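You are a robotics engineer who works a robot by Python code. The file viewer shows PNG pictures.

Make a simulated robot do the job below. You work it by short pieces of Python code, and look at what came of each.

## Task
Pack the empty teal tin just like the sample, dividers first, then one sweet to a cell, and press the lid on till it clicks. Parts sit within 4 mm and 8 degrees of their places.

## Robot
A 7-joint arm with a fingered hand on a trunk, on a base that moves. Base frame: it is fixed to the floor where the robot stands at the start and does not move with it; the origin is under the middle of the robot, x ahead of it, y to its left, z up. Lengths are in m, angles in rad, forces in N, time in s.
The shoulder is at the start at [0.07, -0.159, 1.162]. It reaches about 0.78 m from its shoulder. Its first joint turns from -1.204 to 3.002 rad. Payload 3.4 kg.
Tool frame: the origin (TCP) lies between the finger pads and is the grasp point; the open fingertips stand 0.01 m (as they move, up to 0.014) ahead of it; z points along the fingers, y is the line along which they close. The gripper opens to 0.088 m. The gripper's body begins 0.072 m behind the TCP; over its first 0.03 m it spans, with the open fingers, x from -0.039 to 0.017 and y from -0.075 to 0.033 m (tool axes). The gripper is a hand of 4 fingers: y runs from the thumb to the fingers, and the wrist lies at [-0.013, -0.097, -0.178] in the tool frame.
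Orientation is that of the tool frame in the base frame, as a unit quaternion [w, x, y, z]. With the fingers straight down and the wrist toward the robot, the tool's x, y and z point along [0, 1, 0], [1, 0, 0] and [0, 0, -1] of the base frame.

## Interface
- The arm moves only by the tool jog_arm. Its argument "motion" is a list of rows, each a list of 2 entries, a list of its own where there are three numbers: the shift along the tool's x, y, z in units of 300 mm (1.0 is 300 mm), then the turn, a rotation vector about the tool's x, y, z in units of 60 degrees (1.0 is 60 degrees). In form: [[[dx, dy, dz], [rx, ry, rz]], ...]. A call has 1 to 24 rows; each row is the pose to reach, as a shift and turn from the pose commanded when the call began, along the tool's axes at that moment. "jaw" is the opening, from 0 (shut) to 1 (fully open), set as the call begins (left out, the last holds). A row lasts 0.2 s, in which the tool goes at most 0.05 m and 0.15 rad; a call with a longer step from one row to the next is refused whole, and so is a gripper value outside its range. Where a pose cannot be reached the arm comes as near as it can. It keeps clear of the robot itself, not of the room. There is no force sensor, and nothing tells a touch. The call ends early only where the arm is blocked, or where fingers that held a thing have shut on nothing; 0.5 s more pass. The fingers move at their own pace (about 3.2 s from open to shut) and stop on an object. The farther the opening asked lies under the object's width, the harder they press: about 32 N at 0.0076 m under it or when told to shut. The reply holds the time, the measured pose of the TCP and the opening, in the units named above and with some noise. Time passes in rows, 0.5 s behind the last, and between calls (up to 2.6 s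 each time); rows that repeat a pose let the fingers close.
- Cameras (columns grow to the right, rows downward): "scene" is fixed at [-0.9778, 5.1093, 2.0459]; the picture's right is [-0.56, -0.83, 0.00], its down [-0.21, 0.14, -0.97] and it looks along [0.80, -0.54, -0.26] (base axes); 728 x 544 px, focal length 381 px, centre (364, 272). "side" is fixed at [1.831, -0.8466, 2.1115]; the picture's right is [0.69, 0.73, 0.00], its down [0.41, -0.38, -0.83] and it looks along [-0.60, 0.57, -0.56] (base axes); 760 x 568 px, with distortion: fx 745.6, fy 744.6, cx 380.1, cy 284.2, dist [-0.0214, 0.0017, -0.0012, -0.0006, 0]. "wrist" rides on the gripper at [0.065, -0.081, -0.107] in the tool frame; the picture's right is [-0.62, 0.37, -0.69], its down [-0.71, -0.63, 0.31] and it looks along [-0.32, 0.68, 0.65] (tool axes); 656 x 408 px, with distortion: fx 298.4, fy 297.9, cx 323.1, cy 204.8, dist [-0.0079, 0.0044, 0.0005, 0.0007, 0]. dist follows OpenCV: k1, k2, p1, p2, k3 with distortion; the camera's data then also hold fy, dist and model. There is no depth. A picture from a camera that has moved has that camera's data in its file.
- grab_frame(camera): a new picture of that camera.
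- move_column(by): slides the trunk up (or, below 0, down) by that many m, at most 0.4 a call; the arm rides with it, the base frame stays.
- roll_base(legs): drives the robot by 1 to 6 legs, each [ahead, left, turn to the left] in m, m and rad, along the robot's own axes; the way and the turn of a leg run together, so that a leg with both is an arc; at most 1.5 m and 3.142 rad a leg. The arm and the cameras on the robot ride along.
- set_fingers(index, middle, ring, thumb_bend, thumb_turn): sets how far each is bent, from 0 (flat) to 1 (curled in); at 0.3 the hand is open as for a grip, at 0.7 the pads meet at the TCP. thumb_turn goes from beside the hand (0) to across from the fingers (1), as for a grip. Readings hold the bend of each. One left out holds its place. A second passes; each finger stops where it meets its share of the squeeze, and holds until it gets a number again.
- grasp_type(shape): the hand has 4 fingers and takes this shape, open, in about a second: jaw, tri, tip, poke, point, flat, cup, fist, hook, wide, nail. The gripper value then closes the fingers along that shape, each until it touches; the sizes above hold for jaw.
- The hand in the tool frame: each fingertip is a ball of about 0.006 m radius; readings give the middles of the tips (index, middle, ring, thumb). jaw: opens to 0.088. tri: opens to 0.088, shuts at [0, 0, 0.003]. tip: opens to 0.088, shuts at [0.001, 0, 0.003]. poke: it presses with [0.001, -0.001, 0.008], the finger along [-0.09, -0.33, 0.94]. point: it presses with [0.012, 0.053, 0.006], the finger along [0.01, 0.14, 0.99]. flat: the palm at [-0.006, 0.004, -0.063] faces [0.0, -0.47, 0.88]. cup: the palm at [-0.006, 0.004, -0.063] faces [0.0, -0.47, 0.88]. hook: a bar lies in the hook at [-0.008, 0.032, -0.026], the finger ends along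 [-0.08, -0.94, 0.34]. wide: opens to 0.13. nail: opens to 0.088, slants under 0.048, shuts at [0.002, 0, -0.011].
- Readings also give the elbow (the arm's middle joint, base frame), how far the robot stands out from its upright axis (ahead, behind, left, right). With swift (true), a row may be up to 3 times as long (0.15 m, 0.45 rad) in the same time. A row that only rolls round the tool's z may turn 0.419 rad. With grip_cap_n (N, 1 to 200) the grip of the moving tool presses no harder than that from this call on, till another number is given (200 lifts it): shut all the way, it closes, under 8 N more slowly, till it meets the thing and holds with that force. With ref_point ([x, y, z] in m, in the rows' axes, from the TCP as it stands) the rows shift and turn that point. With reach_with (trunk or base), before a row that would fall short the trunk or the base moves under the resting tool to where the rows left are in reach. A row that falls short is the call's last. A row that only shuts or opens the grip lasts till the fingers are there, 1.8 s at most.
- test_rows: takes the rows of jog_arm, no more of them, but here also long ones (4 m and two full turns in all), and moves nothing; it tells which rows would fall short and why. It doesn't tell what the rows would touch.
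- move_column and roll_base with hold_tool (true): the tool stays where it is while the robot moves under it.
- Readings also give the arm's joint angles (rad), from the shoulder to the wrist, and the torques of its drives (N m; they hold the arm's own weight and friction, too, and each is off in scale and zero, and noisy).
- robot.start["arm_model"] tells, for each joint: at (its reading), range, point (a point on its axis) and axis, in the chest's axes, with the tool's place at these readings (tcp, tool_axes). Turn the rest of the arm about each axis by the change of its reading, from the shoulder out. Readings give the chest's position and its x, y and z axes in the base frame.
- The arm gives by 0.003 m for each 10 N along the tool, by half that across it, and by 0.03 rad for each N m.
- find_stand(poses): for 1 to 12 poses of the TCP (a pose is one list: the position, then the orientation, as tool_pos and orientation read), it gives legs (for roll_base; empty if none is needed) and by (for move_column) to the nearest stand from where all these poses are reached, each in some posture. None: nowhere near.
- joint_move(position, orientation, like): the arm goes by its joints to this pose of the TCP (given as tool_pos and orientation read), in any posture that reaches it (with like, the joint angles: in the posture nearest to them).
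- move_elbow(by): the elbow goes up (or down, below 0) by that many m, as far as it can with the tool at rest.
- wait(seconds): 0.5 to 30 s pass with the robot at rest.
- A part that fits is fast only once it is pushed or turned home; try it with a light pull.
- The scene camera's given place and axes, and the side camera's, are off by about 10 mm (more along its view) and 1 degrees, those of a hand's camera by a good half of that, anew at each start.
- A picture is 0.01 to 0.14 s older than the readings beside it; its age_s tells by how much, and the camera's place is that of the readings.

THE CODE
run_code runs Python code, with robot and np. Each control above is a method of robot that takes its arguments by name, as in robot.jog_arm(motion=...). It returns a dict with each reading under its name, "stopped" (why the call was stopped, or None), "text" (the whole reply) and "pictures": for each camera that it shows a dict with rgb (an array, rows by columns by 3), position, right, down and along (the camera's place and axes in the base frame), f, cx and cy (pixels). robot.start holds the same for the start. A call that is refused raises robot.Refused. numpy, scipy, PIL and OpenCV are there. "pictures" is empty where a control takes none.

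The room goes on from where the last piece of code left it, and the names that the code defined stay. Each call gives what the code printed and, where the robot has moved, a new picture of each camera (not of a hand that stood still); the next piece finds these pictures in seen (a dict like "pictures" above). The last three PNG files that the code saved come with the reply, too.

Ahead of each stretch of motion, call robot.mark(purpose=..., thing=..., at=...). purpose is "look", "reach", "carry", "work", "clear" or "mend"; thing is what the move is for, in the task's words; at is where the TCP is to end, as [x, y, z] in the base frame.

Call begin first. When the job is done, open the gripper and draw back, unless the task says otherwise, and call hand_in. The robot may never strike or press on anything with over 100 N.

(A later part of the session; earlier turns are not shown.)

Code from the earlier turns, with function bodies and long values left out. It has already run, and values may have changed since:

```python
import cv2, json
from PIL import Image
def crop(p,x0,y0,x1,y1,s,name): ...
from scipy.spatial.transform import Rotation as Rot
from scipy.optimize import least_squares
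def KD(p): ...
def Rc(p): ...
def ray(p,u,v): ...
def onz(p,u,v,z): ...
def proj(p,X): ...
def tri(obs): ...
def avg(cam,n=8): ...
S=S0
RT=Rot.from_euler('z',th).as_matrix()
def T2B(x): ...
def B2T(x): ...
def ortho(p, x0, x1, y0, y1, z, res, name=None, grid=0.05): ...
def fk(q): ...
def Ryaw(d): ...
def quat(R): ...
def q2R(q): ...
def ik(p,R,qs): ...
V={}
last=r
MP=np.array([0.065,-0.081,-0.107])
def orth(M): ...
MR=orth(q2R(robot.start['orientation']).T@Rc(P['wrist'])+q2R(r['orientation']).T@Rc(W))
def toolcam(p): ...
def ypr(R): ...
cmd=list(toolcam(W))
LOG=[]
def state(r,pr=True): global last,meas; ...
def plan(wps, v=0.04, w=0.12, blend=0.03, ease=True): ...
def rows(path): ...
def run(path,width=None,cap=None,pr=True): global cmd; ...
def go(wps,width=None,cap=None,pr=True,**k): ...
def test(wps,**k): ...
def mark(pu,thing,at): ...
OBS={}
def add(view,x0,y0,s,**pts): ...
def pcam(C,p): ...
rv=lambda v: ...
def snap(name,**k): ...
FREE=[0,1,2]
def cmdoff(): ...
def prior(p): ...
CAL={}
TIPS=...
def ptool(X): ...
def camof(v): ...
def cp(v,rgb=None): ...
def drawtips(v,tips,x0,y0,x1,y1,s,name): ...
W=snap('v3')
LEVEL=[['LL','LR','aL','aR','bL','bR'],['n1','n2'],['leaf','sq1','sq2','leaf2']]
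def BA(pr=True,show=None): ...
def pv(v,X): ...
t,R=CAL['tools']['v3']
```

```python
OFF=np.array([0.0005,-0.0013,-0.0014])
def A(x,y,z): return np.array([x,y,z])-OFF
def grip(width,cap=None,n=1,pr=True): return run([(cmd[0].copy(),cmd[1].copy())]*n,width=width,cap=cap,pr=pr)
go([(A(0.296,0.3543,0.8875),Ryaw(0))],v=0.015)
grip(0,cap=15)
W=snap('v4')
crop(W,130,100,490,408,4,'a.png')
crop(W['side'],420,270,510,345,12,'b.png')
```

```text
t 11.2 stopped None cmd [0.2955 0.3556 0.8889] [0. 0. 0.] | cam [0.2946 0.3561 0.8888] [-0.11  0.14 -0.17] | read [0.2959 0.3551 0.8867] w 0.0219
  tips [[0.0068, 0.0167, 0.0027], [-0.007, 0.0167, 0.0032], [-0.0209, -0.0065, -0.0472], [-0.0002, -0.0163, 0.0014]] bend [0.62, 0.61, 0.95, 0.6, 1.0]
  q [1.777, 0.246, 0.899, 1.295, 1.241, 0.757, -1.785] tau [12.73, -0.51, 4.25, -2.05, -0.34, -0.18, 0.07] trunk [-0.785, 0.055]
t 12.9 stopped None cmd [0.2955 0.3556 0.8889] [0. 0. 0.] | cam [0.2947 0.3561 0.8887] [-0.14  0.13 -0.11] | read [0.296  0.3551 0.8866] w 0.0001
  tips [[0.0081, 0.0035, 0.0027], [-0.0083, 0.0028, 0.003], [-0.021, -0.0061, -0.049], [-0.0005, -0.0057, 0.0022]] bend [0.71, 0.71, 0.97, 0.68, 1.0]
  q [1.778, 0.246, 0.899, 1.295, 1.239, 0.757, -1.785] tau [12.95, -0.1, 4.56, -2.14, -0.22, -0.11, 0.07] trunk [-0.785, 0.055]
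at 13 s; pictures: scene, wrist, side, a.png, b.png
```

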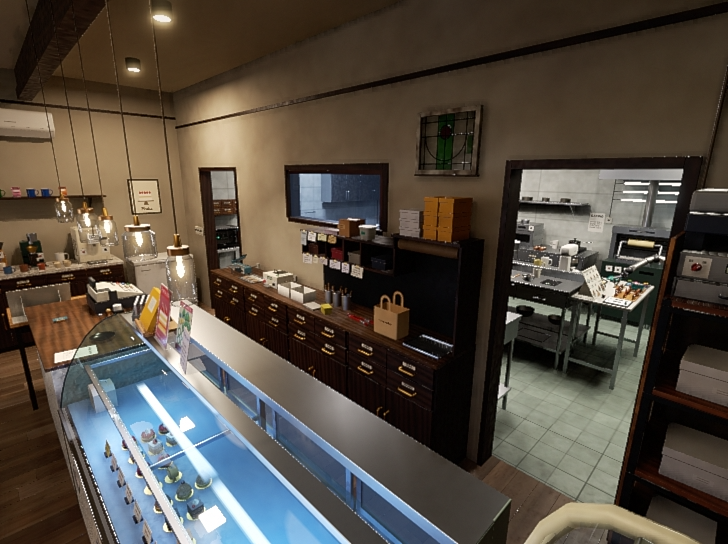

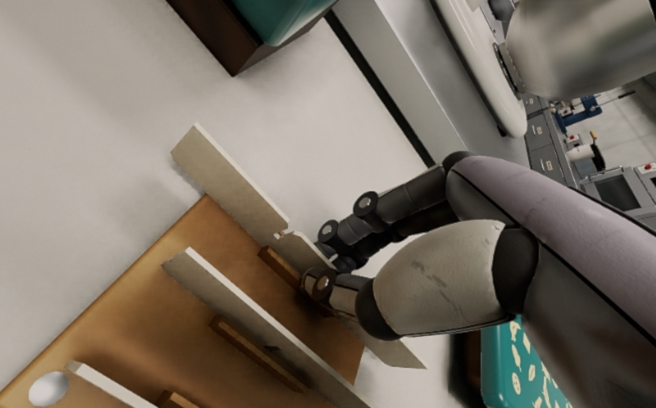

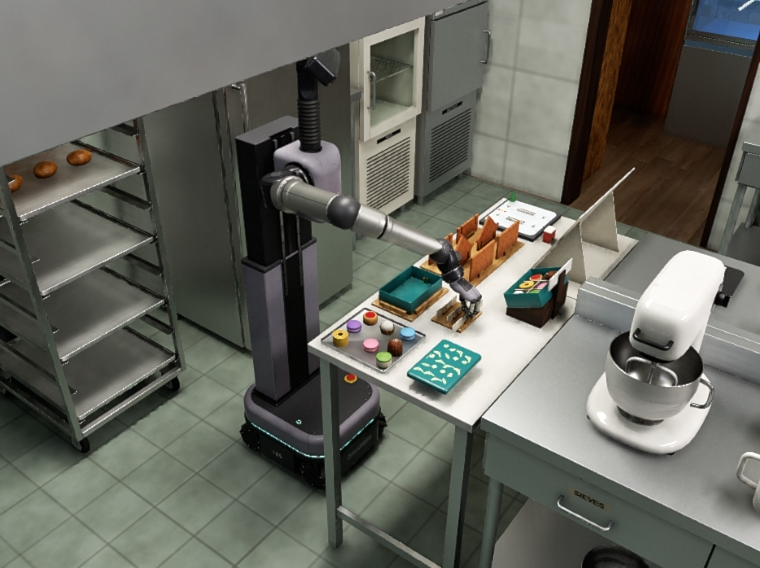

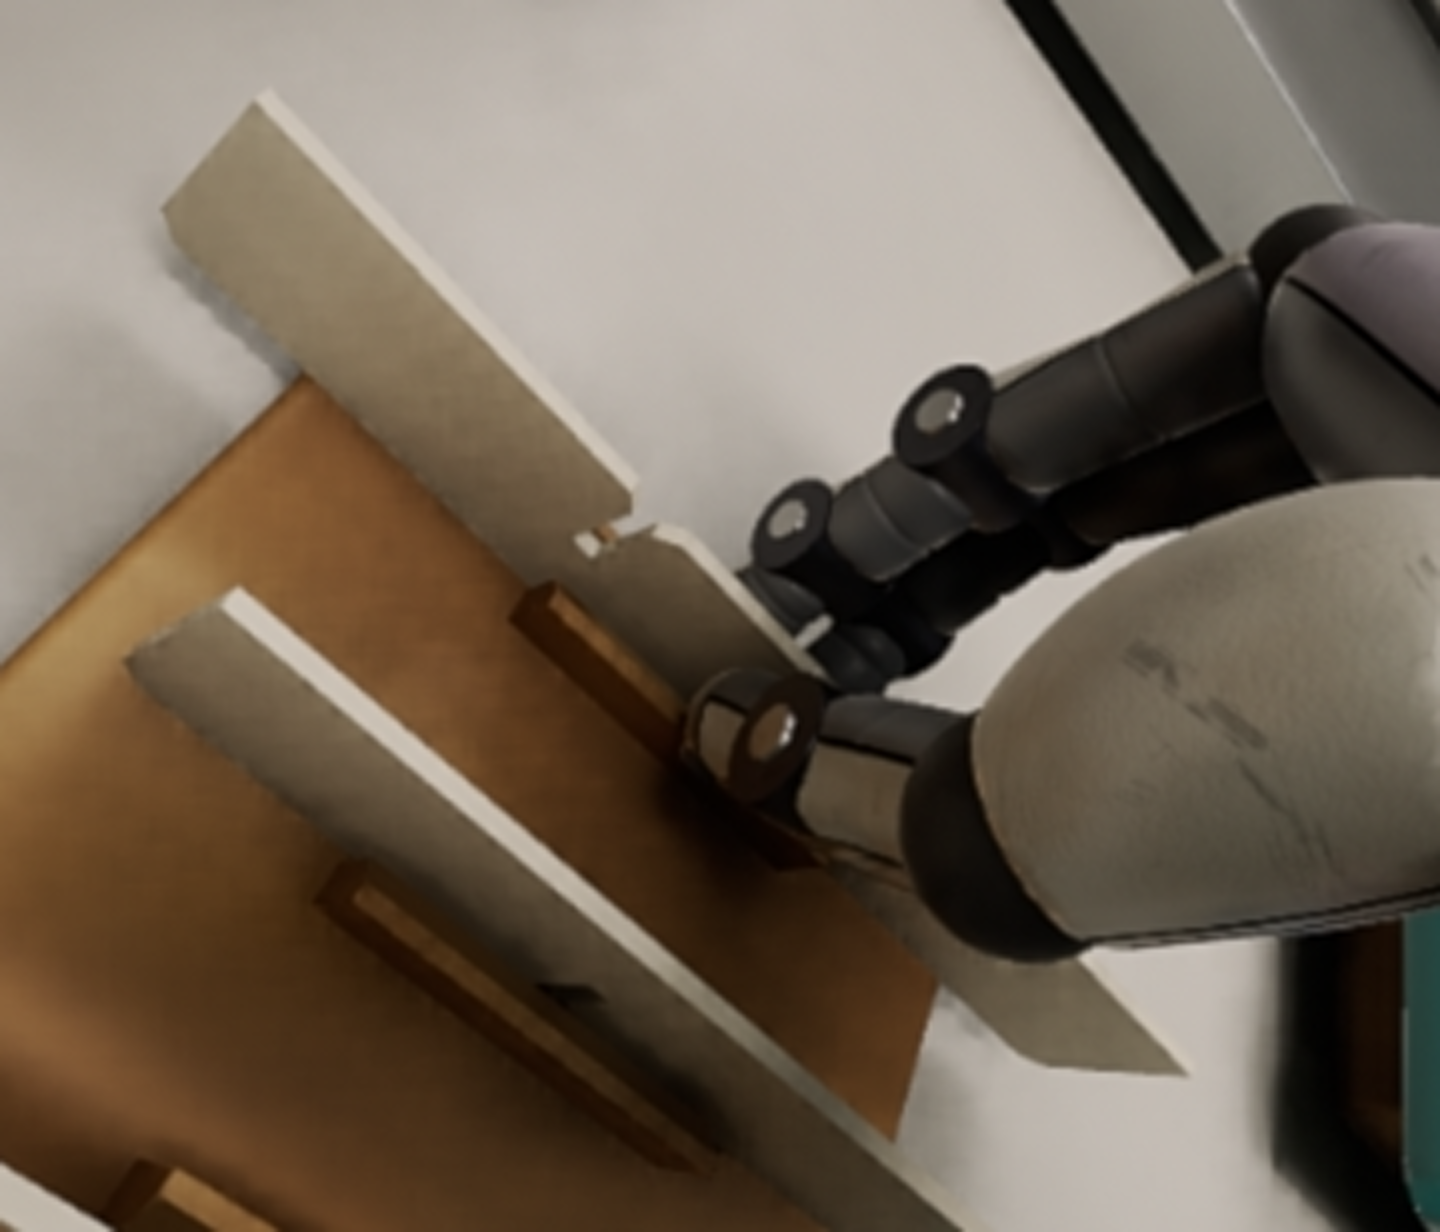

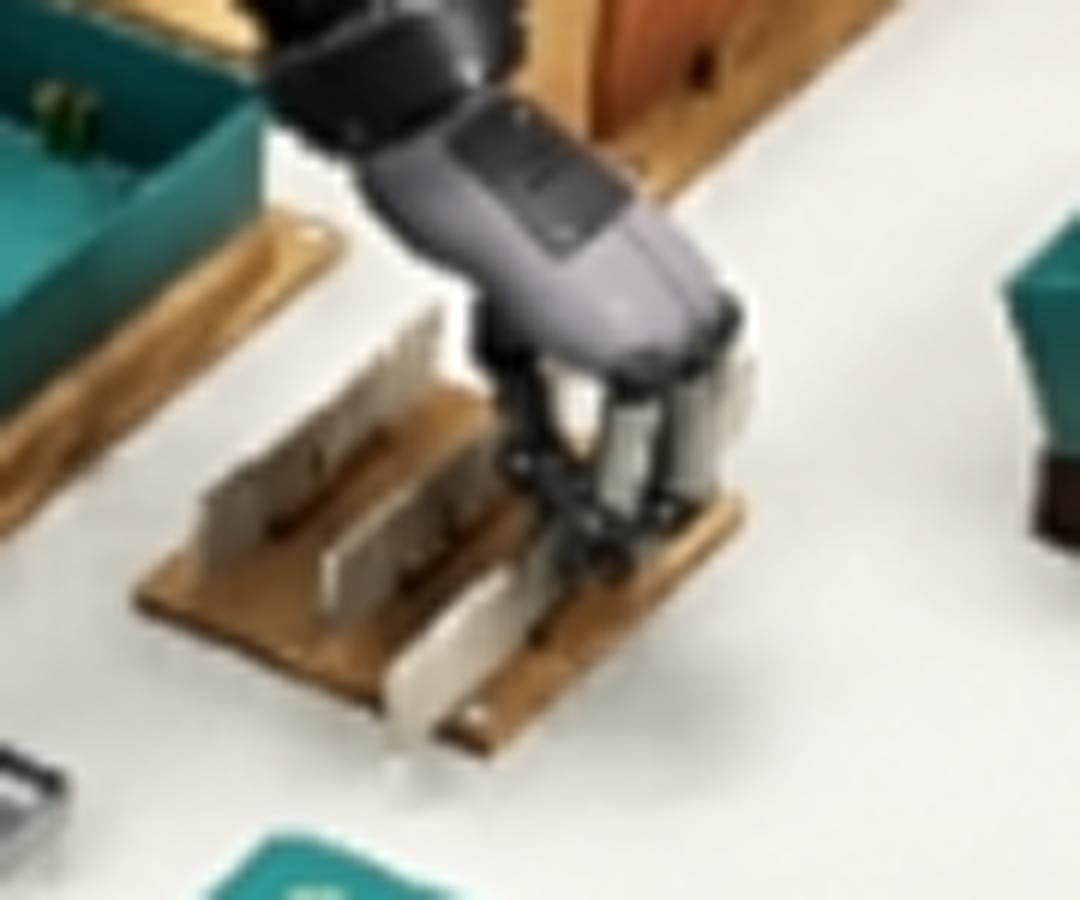

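```python
def tri2(**o):
    X,e=tri([(cp(v),*uv) for v,uv in o.items()]); return B2T(X),e
def on(v,u,w,z): return B2T(onz(cp(v),u,w,z))
a=tri2(v1=(578/5,210+118/5),S=(365+77.2,255+22.5));b=tri2(v1=(1232/5,210+637/5),S=(365+46.3,255+48.3));print(a,b)
assert max(a[0][2],b[0][2])<0.927
mark('carry','long divider',[0.1,0.354,0.893])
go([(A(0.296,0.3543,0.965),Ryaw(0)),(A(0.1005,0.3535,0.962),Ryaw(0))],v=0.03)
W=snap('v5')
crop(W,60,100,490,408,3,'a.png')
crop(W['side'],365,235,465,325,11,'b.png')
```

```text
(array([0.155 , 0.4366, 0.9144]), [array([-0.1,  0.4]), array([ 0.1, -0. ])]) (array([0.1573, 0.2713, 0.9127]), [array([ 0. , -0.9]), array([-0.3, -0. ])])
t 15.6 stopped None cmd [0.1    0.3548 0.9634] [0. 0. 0.] | cam [0.0991 0.3552 0.964 ] [-0.11 -0.   -0.03] | read [0.0992 0.3536 0.9622] w 0.0001
  tips [[0.0071, 0.0032, 0.0029], [-0.0071, 0.0026, 0.0033], [-0.0206, -0.0039, -0.0553], [-0.0007, -0.0061, 0.0022]] bend [0.71, 0.71, 1.0, 0.68, 1.0]
  q [2.15, 0.501, 0.932, 2.243, 1.068, 1.114, -1.25] tau [9.74, -0.41, 4.47, -1.39, -0.27, 0.14, -0.03] trunk [-0.785, 0.055]
at 16 s; pictures: scene, wrist, side, a.png, b.png
```

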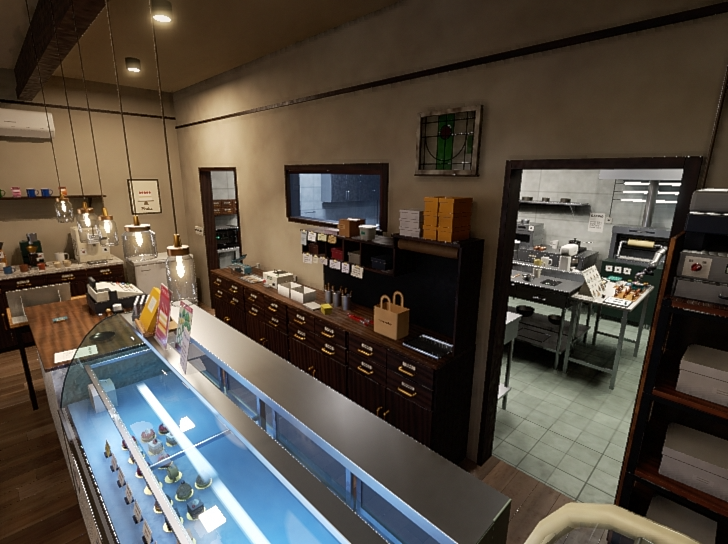

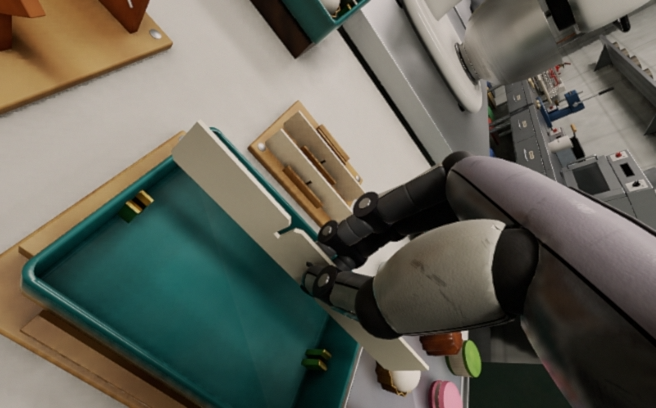

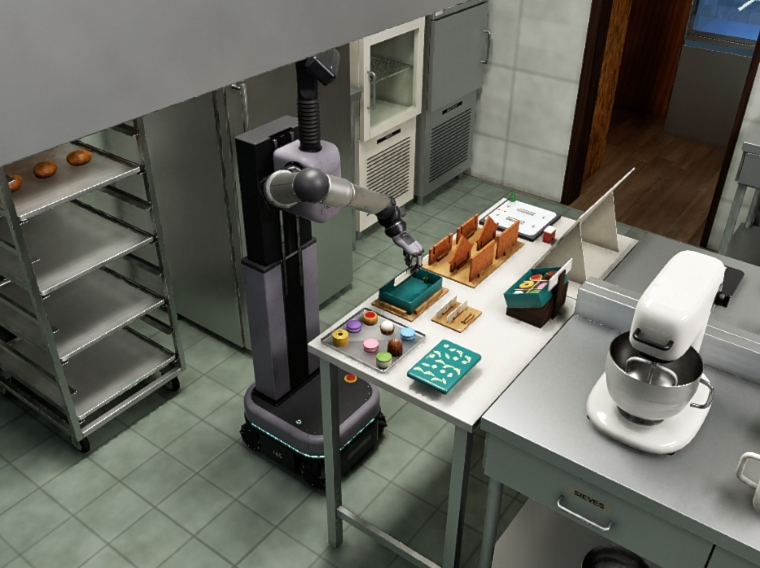

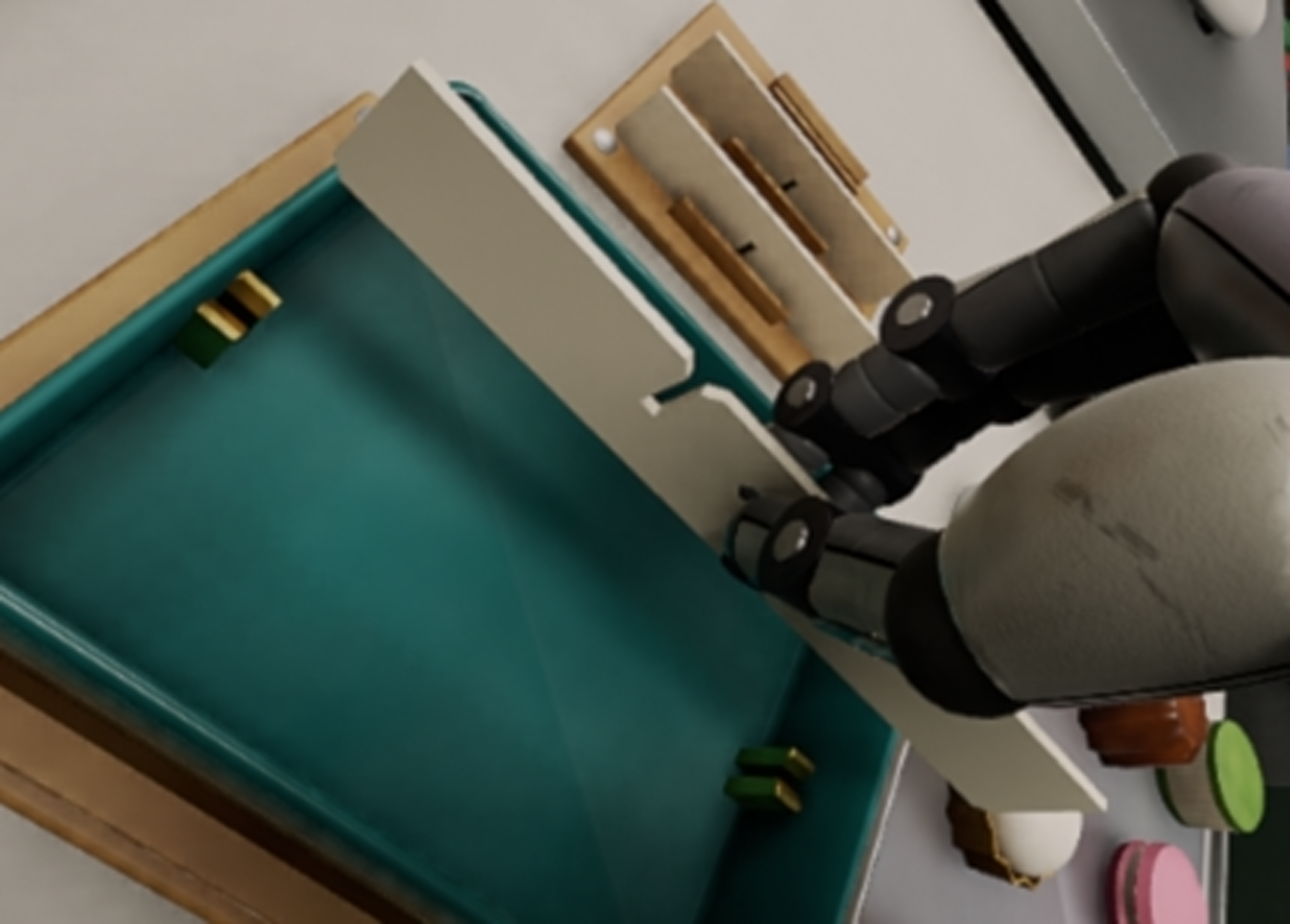

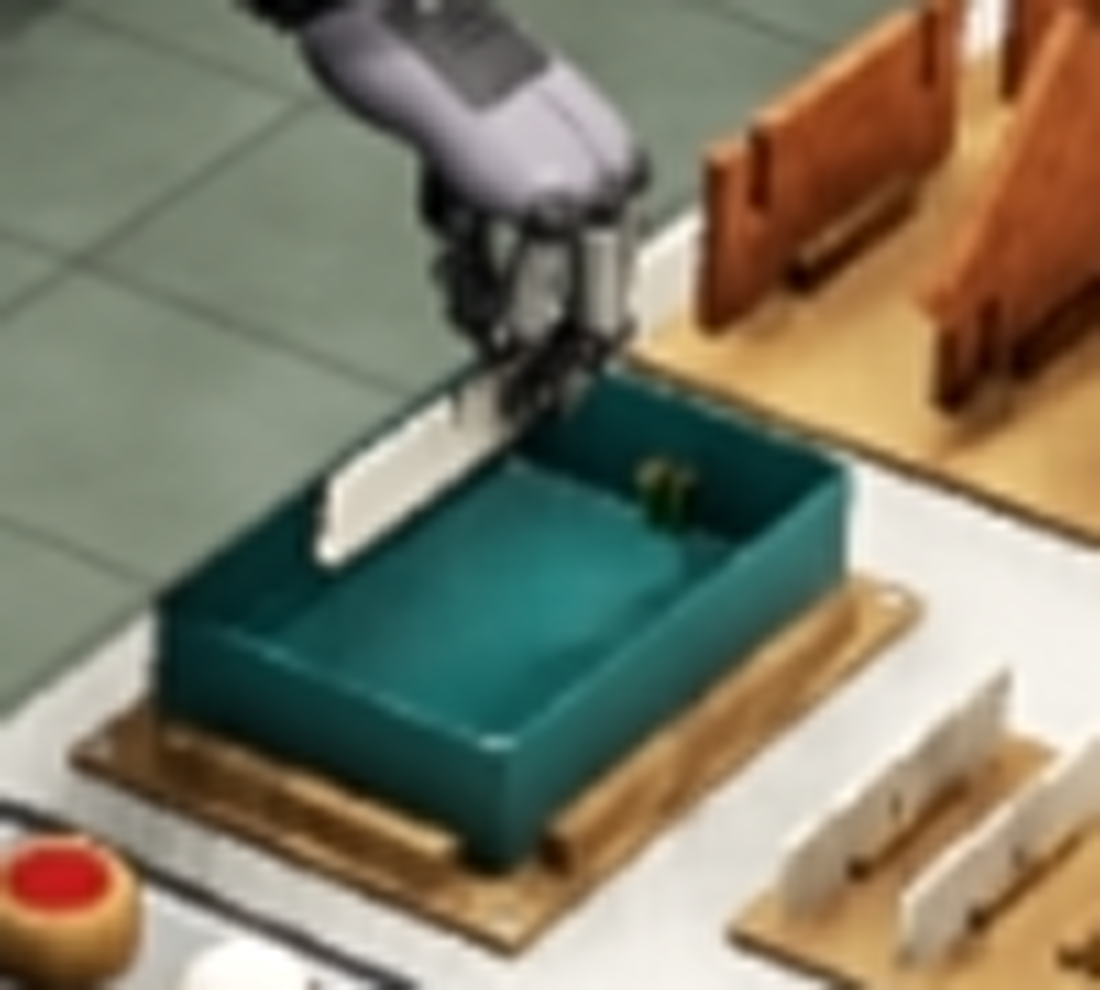

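```python
def gcrop(p,x0,y0,x1,y1,s,g=0.7):
    im=cv2.resize(np.ascontiguousarray(p['rgb'][y0:y1,x0:x1]),None,fx=s,fy=s,interpolation=cv2.INTER_CUBIC)
    return (255*(im/255.)**g).astype(np.uint8)
def tiles(lst,name,w=50,s=10,cols=2,g=0.7):
    ims=[gcrop(p,x,y,x+w,y+w,s,g) for p,x,y in lst]
    while len(ims)%cols: ims.append(np.zeros_like(ims[0]))
    Image.fromarray(np.vstack([np.hstack(ims[i:i+cols]) for i in range(0,len(ims),cols)])).save(name)
tiles([(V['v5'],112,180),(V['v5'],292,335),(V['v1'],35,268),(V['v1'],175,358)],'a.png')
Image.fromarray(gcrop(V['v5'],160,100,340,260,7)).save('b.png')
Image.fromarray(gcrop(V['v5'],340,308,490,408,8)).save('c.png')
```

```text
at 16 s; pictures: a.png, b.png, c.png
```

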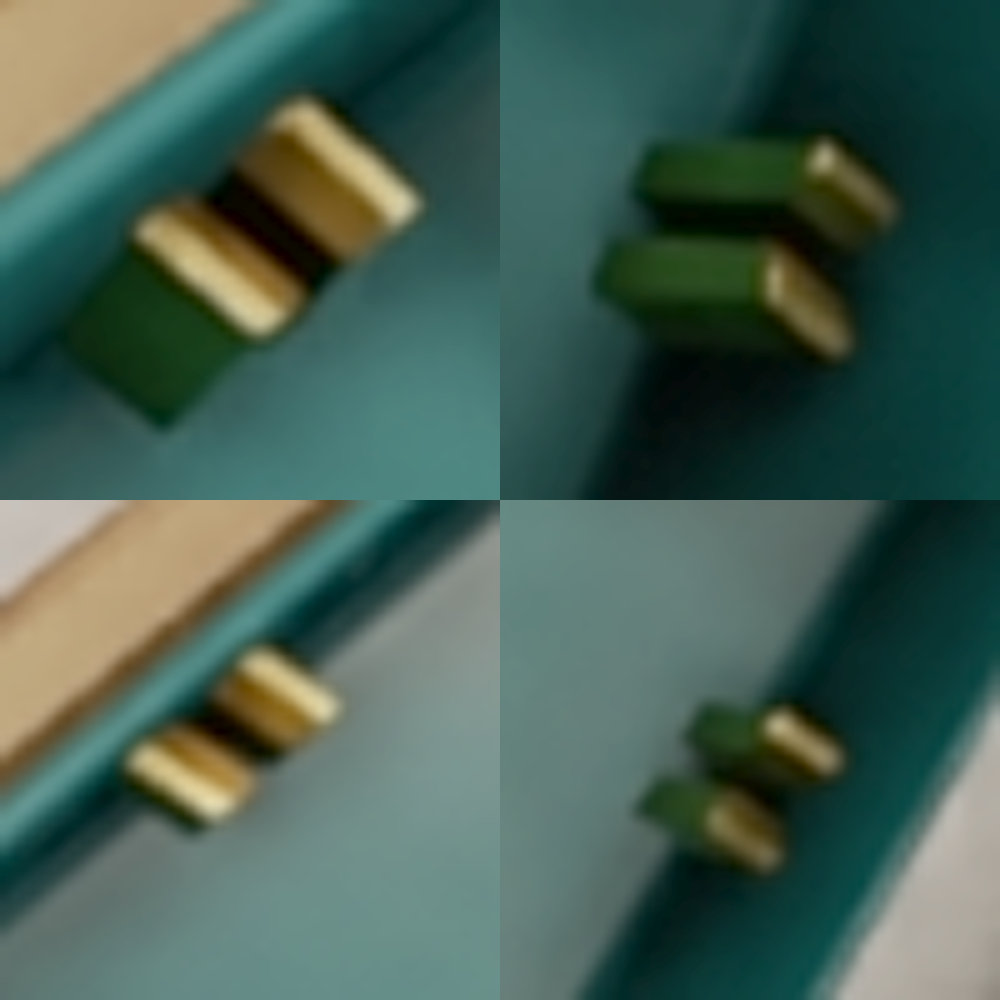

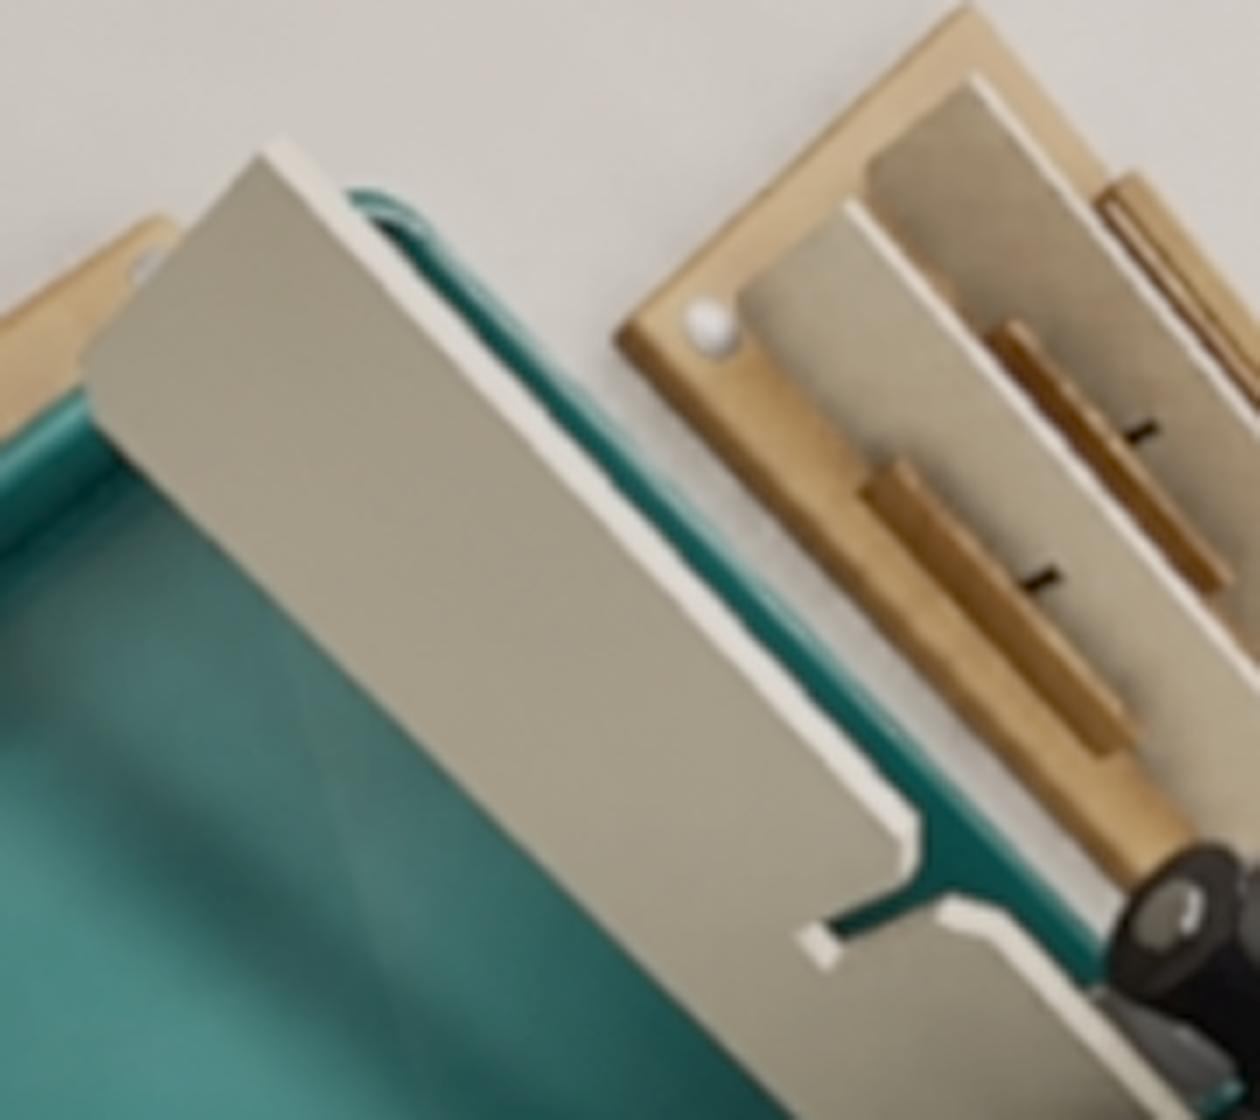

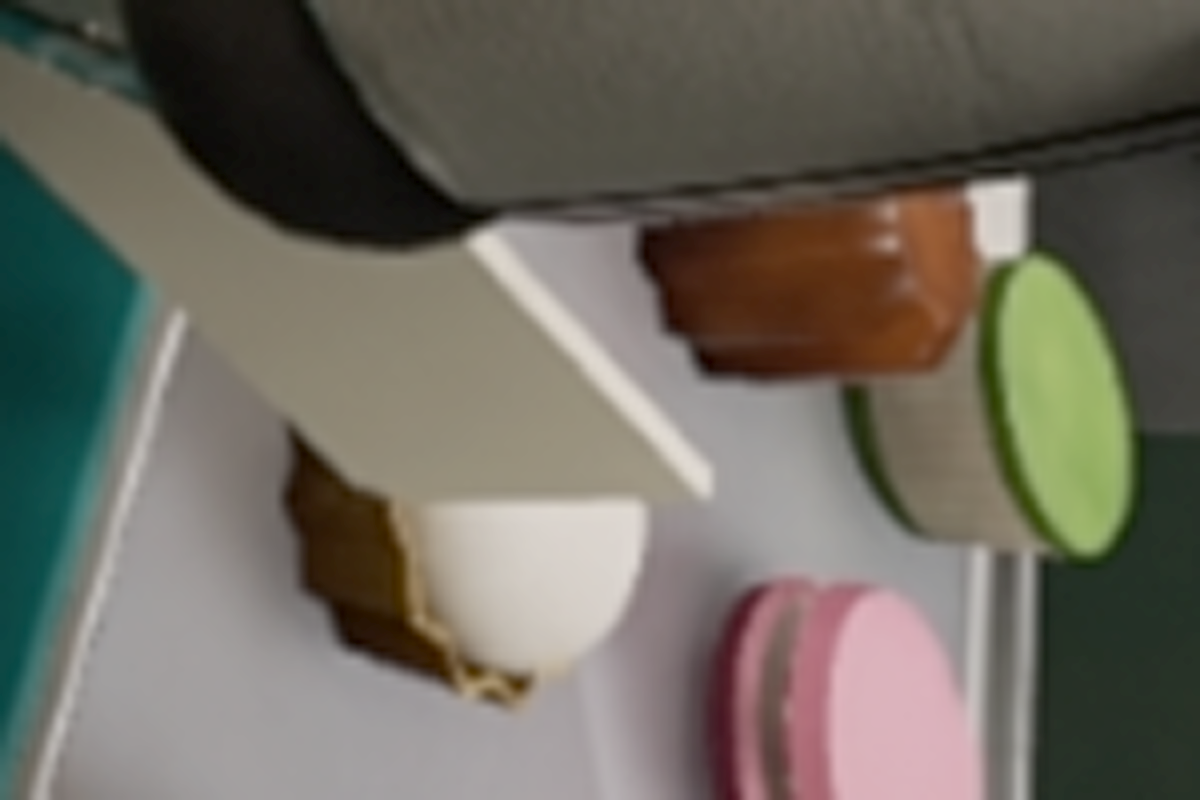

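```python
FREE+= [len(LOG)-3,len(LOG)-1]
add('v5',160,100,7,scr=(712,327),bL=(849,202),aL=(974,76))
add('v5',340,308,8,green=(1065,407))
add('v5',112,180,10,c1=(350,158),c2=(205,277),cb=(163,430))
add('v1',35,268,10,c1=(294,183),c2=(177,287))
add('v5',292,335,10,d1=(355,180),d2=(303,322),db=(93,293))
add('v1',175,358,10,d1=(305,240),d2=(240,343),db=(137,310))
add('v5',0,0,1,gscr=(155.3,33.7),smp=(295.5,59)); add('v1',0,0,3,gscr=(260,457))
add('v4',130,100,4,aL=(229,595),rl=(510,618),rl2=(317,900)); add('v4',0,0,1,smp=(232.5,77.3),scr=(48.5,387.5))
BA()
def fitobj(obs,p0,R0_,extra=None,sig=0.4,pr=True):
    # obs: list of (view, local point or (point, direction), (u,v))
    def f(x):
        R=rv(x[3:6])@R0_; p=p0+x[:3]; e=[]
        for v,X,uv in obs:
            if isinstance(X,tuple):
                a=p+R@X[0]; b=a+R@np.array(X[1])*0.01; c,Rv=camof(v); o,d=ray(cp(v),*uv); d=RT.T@d
                n=np.cross(a-c,b-c); n/=np.linalg.norm(n); e.append([n@d*(745 if v=='S' else 298)/sig])
            else: e.append((pv(v,p+R@X)[0]-uv)/sig)
        if extra: e.append(extra(p,R))
        return np.concatenate(e)
    s=least_squares(f,np.zeros(6),x_scale=[.001]*3+[.01]*3); sd=np.sqrt(np.diag(np.linalg.pinv(s.jac.T@s.jac)))
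    p=p0+s.x[:3];R=rv(s.x[3:])@R0_
    if pr: print('pos',p,'rot',np.degrees(Rot.from_matrix(R).as_rotvec()).round(2),'sd',(sd[:3]*1000).round(1),np.degrees(sd[3:]).round(1),'res',(s.fun*sig).round(1))
    return p,R
c_=lambda x0,y0,s,a,b:np.array([x0+a/s,y0+b/s])
for h in [0.026,0.027,0.028]:
  obs=[('v5',np.array([0,.0814,0]),c_(160,100,7,272,144)),('v5',np.array([0,-.0814,0]),c_(340,308,8,712,484)),
     ('v5',(np.array([0,.0273,0]),[0,0,1]),c_(160,100,7,820,947)),
     ('v5',(np.array([-.0012,.0814,0]),[0,0,1]),c_(160,100,7,85,355)),
     ('v5',(np.array([-.0012,-.0814,0]),[0,0,1]),c_(340,308,8,440,501)),
     ('v5',(np.array([-.0012,0,-h]),[0,1,0]),c_(160,100,7,130,460)),
     ('v5',(np.array([-.0012,0,-h]),[0,1,0]),c_(160,100,7,798,1118)),
     ('v5',(np.array([-.0012,0,-h]),[0,1,0]),c_(340,308,8,135,270)),
     ('S',np.array([0,-.0814,0]),c_(365,235,11,324,480))]
  dp,dR=fitobj(obs,np.array([.1,.354,.967]),np.eye(3))
  print(dp+dR@[0,.078,-h],dp+dR@[0,-.078,-h])
```

```text
mount mm [-0.2072  7.0347  9.817 ] +- [0.567  0.5331 0.7499] deg [-0.1125  0.3331 -0.1885] +- [0.1217 0.1225 0.1529]
side [ 1.1 -1.1  0.3  0.8 -0.   0.2]
v0 [ 0.2 -0.5 -0.  -1.  -0.1 -1. ] tool-cmd mm [ 0.3 -1.3 -0.8] [0.02 0.04 0.44]
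v1 [ 0.1  0.3 -0.5  0.2  0.3 -0.1] tool-cmd mm [ 1.  -0.6 -1.8] [-0.08  0.11 -0.11]
v2 [-1.4  0.9  0.2 -0.1  0.1 -0.8] tool-cmd mm [-0.9 -0.1 -0.7] [-0.17  0.21 -0.15]
v3 [-0.  -1.6 -0.4  0.1  0.6  1. ] tool-cmd mm [ 0.1 -1.9 -1.7] [-0.05  0.14 -0.03]
v4 [ 0.2 -0.1  0.5  0.4 -0.7  0.7] tool-cmd mm [ 0.1 -0.5 -0.9] [-0.07  0.05 -0.09]
v5 [ 0.7  0.7  0.2  0.4 -0.3  0.3] tool-cmd mm [ 0.  -0.2 -0.6] [-0.02 -0.03 -0.12]
LL [0.2963 0.4354 0.8918] [0.8 0.6 0.9] {'v1': 0.2, 'v2': 0.3, 'S': 0.5, 'v3': 0.2}
LR [0.297  0.2722 0.892 ] [0.9 0.8 0.9] {'v1': 0.4, 'v0': 0.4, 'S': 0.8}
aL [0.2607 0.4071 0.8918] [0.7 0.6 0.9] {'v1': 0.3, 'v2': 0.5, 'S': 0.5, 'v3': 0.3, 'v5': 0.0, 'v4': 0.1}
aR [0.2614 0.2997 0.8919] [0.7 0.7 0.9] {'v1': 0.1, 'v2': 0.1, 'v0': 0.2, 'S': 0.2}
bL [0.2243 0.4073 0.8919] [0.6 0.6 0.9] {'v1': 0.4, 'v2': 1.3, 'S': 0.4, 'v3': 0.8, 'v5': 0.7}
bR [0.2251 0.2998 0.8919] [0.7 0.7 0.9] {'v1': 0.2, 'v2': 0.1, 'v0': 0.3}
scr [0.2183 0.4054 0.8666] [0.6 0.7 1. ] {'v1': 0.2, 'v2': 0.1, 'v3': 0.6, 'v5': 0.4, 'v4': 0.4}
n1 [0.2956 0.3817 0.8813] [0.8 0.7 1. ] {'v1': 0.3, 'v2': 0.3, 'v0': 0.1, 'v3': 0.3}
n2 [0.2961 0.3269 0.8812] [0.8 0.7 1. ] {'v1': 0.0, 'v2': 0.0, 'v0': 0.1}
rkR [0.2122 0.2942 0.8647] [0.8 0.8 1.2] {'v1': 0.3, 'v0': 0.2, 'S': 0.5}
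smp [0.3667 0.4503 0.8594] [1.1 0.7 1.2] {'v0': 0.6, 'v1': 0.9, 'v2': 0.3, 'v3': 0.2, 'v5': 0.3, 'v4': 0.4}
leaf [0.3617 0.1436 0.9025] [1.1 0.9 1. ] {'v0': 0.1, 'v1': 0.1, 'S': 0.2}
sq1 [0.3839 0.1482 0.9025] [1.1 0.9 1. ] {'v0': 0.1, 'v1': 0.1, 'S': 0.0}
sq2 [0.3586 0.088  0.9025] [1.1 1.  1. ] {'v0': 0.1, 'v2': 0.1, 'S': 0.2}
leaf2 [0.3371 0.0809 0.9024] [1.1 1.  1. ] {'v0': 0.2, 'v2': 0.2, 'S': 0.2}
blue [0.2069 0.1854 0.8834] [0.9 0.8 1.1] {'v0': 0.1, 'v1': 0.1, 'S': 0.2}
green [0.2239 0.0547 0.8899] [1.1 1.  1.1] {'v0': 0.3, 'v1': 0.2, 'S': 0.5, 'v5': 0.2}
LLb [0.2967 0.4355 0.8662] [1.7 0.7 3. ] {'v3': 0.3, 'v2': 0.4, 'v1': 0.2}
rl [0.2902 0.3786 0.8673] [1.  0.7 1.6] {'v3': 0.2, 'v2': 0.1, 'v1': 0.1, 'v4': 0.1}
rl2 [0.2545 0.3782 0.8668] [0.7 0.7 1.5] {'v3': 0.5, 'v2': 0.0, 'v1': 0.4, 'v4': 0.4}
tscr [0.1641 0.4462 0.8679] [0.8 0.8 1.6] {'v1': 0.0, 'S': 0.0}
c1 [0.1043 0.4309 0.891 ] [0.7 0.8 1.4] {'v1': 0.2, 'S': 0.3, 'v5': 0.2}
c2 [0.0942 0.4307 0.8913] [0.7 0.8 1.4] {'v1': 0.1, 'S': 0.2, 'v5': 0.0}
d1 [0.1062 0.2739 0.8901] [0.8 1.1 1.4] {'v5': 0.2, 'v1': 0.3}
d2 [0.0962 0.2739 0.89  ] [0.8 1.1 1.4] {'v5': 0.1, 'v1': 0.1}
db [0.0958 0.2769 0.8707] [0.8 1.1 1.6] {'v5': 0.1, 'v1': 0.1}
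gscr [0.2134 0.5184 0.8672] [1.1 0.9 1.5] {'v5': 0.0, 'v1': 0.0}
tips [ 0.9 -0.6 -0.4 -0.1 -0.7 -0.4 -0.4  0.3  0.4  1.4  0.2 -0.3]
pos [0.1009 0.3532 0.9687] rot [ 0.32  3.55 -0.44] sd [0.3 0.1 0.3] [0.2 0.5 0.2] res [ 0.1  0.2  0.1  0.2  0.2  0.4 -0.3 -0.1  0.  -0.3  0.9  0.9]
[0.0999 0.4313 0.9432] [0.0987 0.2753 0.9424]
pos [0.1007 0.3532 0.9689] rot [ 0.4   2.15 -0.42] sd [0.3 0.1 0.3] [0.2 0.5 0.2] res [ 0.2  0.1  0.2  0.4  0.3  0.3  0.2  0.1  0.2 -0.1  0.8  0.9]
[0.1003 0.4313 0.9425] [0.0992 0.2754 0.9414]
pos [0.1006 0.3531 0.9691] rot [ 0.48  0.83 -0.39] sd [0.3 0.1 0.3] [0.2 0.4 0.2] res [0.2 0.  0.3 0.6 0.4 0.1 0.7 0.2 0.3 0.  0.8 0.9]
[0.1007 0.4314 0.9417] [0.0997 0.2754 0.9404]
at 16 s; pictures: none, as the robot has not moved
```

```python
def corr(pt,to,rot):
    # move the hand so that the point pt (riding on it) goes to 'to', turning by rot (deg, table axes)
    dR_=rv(np.radians(rot)); return (np.array(to)+dR_@(cmd[0]-np.array(pt)),dR_@cmd[1])
pt=[0.0997,0.3533,0.942]
go([corr(pt,[0.10025,0.35235,0.922],[-0.4,-2,1.1]),corr(pt,[0.10025,0.35235,0.895],[-0.4,-2,1.1])],v=0.01,blend=0.003)
W=snap('v6')
Image.fromarray(gcrop(W,120,90,300,250,7)).save('a.png')
Image.fromarray(gcrop(W,330,308,480,408,8)).save('b.png')
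crop(W['side'],365,235,465,325,11,'c.png')
```

```text
t 17.3 stopped None cmd [0.0998 0.354  0.9164] [-0.42 -2.    1.11] | cam [0.0981 0.3538 0.9164] [-0.46 -1.72  1.01] | read [0.0982 0.3527 0.9161] w 0.0001
  tips [[0.0071, 0.0032, 0.0029], [-0.0071, 0.0026, 0.0033], [-0.0206, -0.0039, -0.0553], [0.0012, -0.0061, 0.0017]] bend [0.71, 0.71, 1.0, 0.68, 1.0]
  q [2.039, 0.454, 0.853, 2.238, 0.857, 1.112, -1.124] tau [9.09, 0.29, 4.23, -0.82, -0.44, 0.13, 0.08] trunk [-0.785, 0.055]
at 17 s; pictures: scene, wrist, side, a.png, b.png, c.png
```

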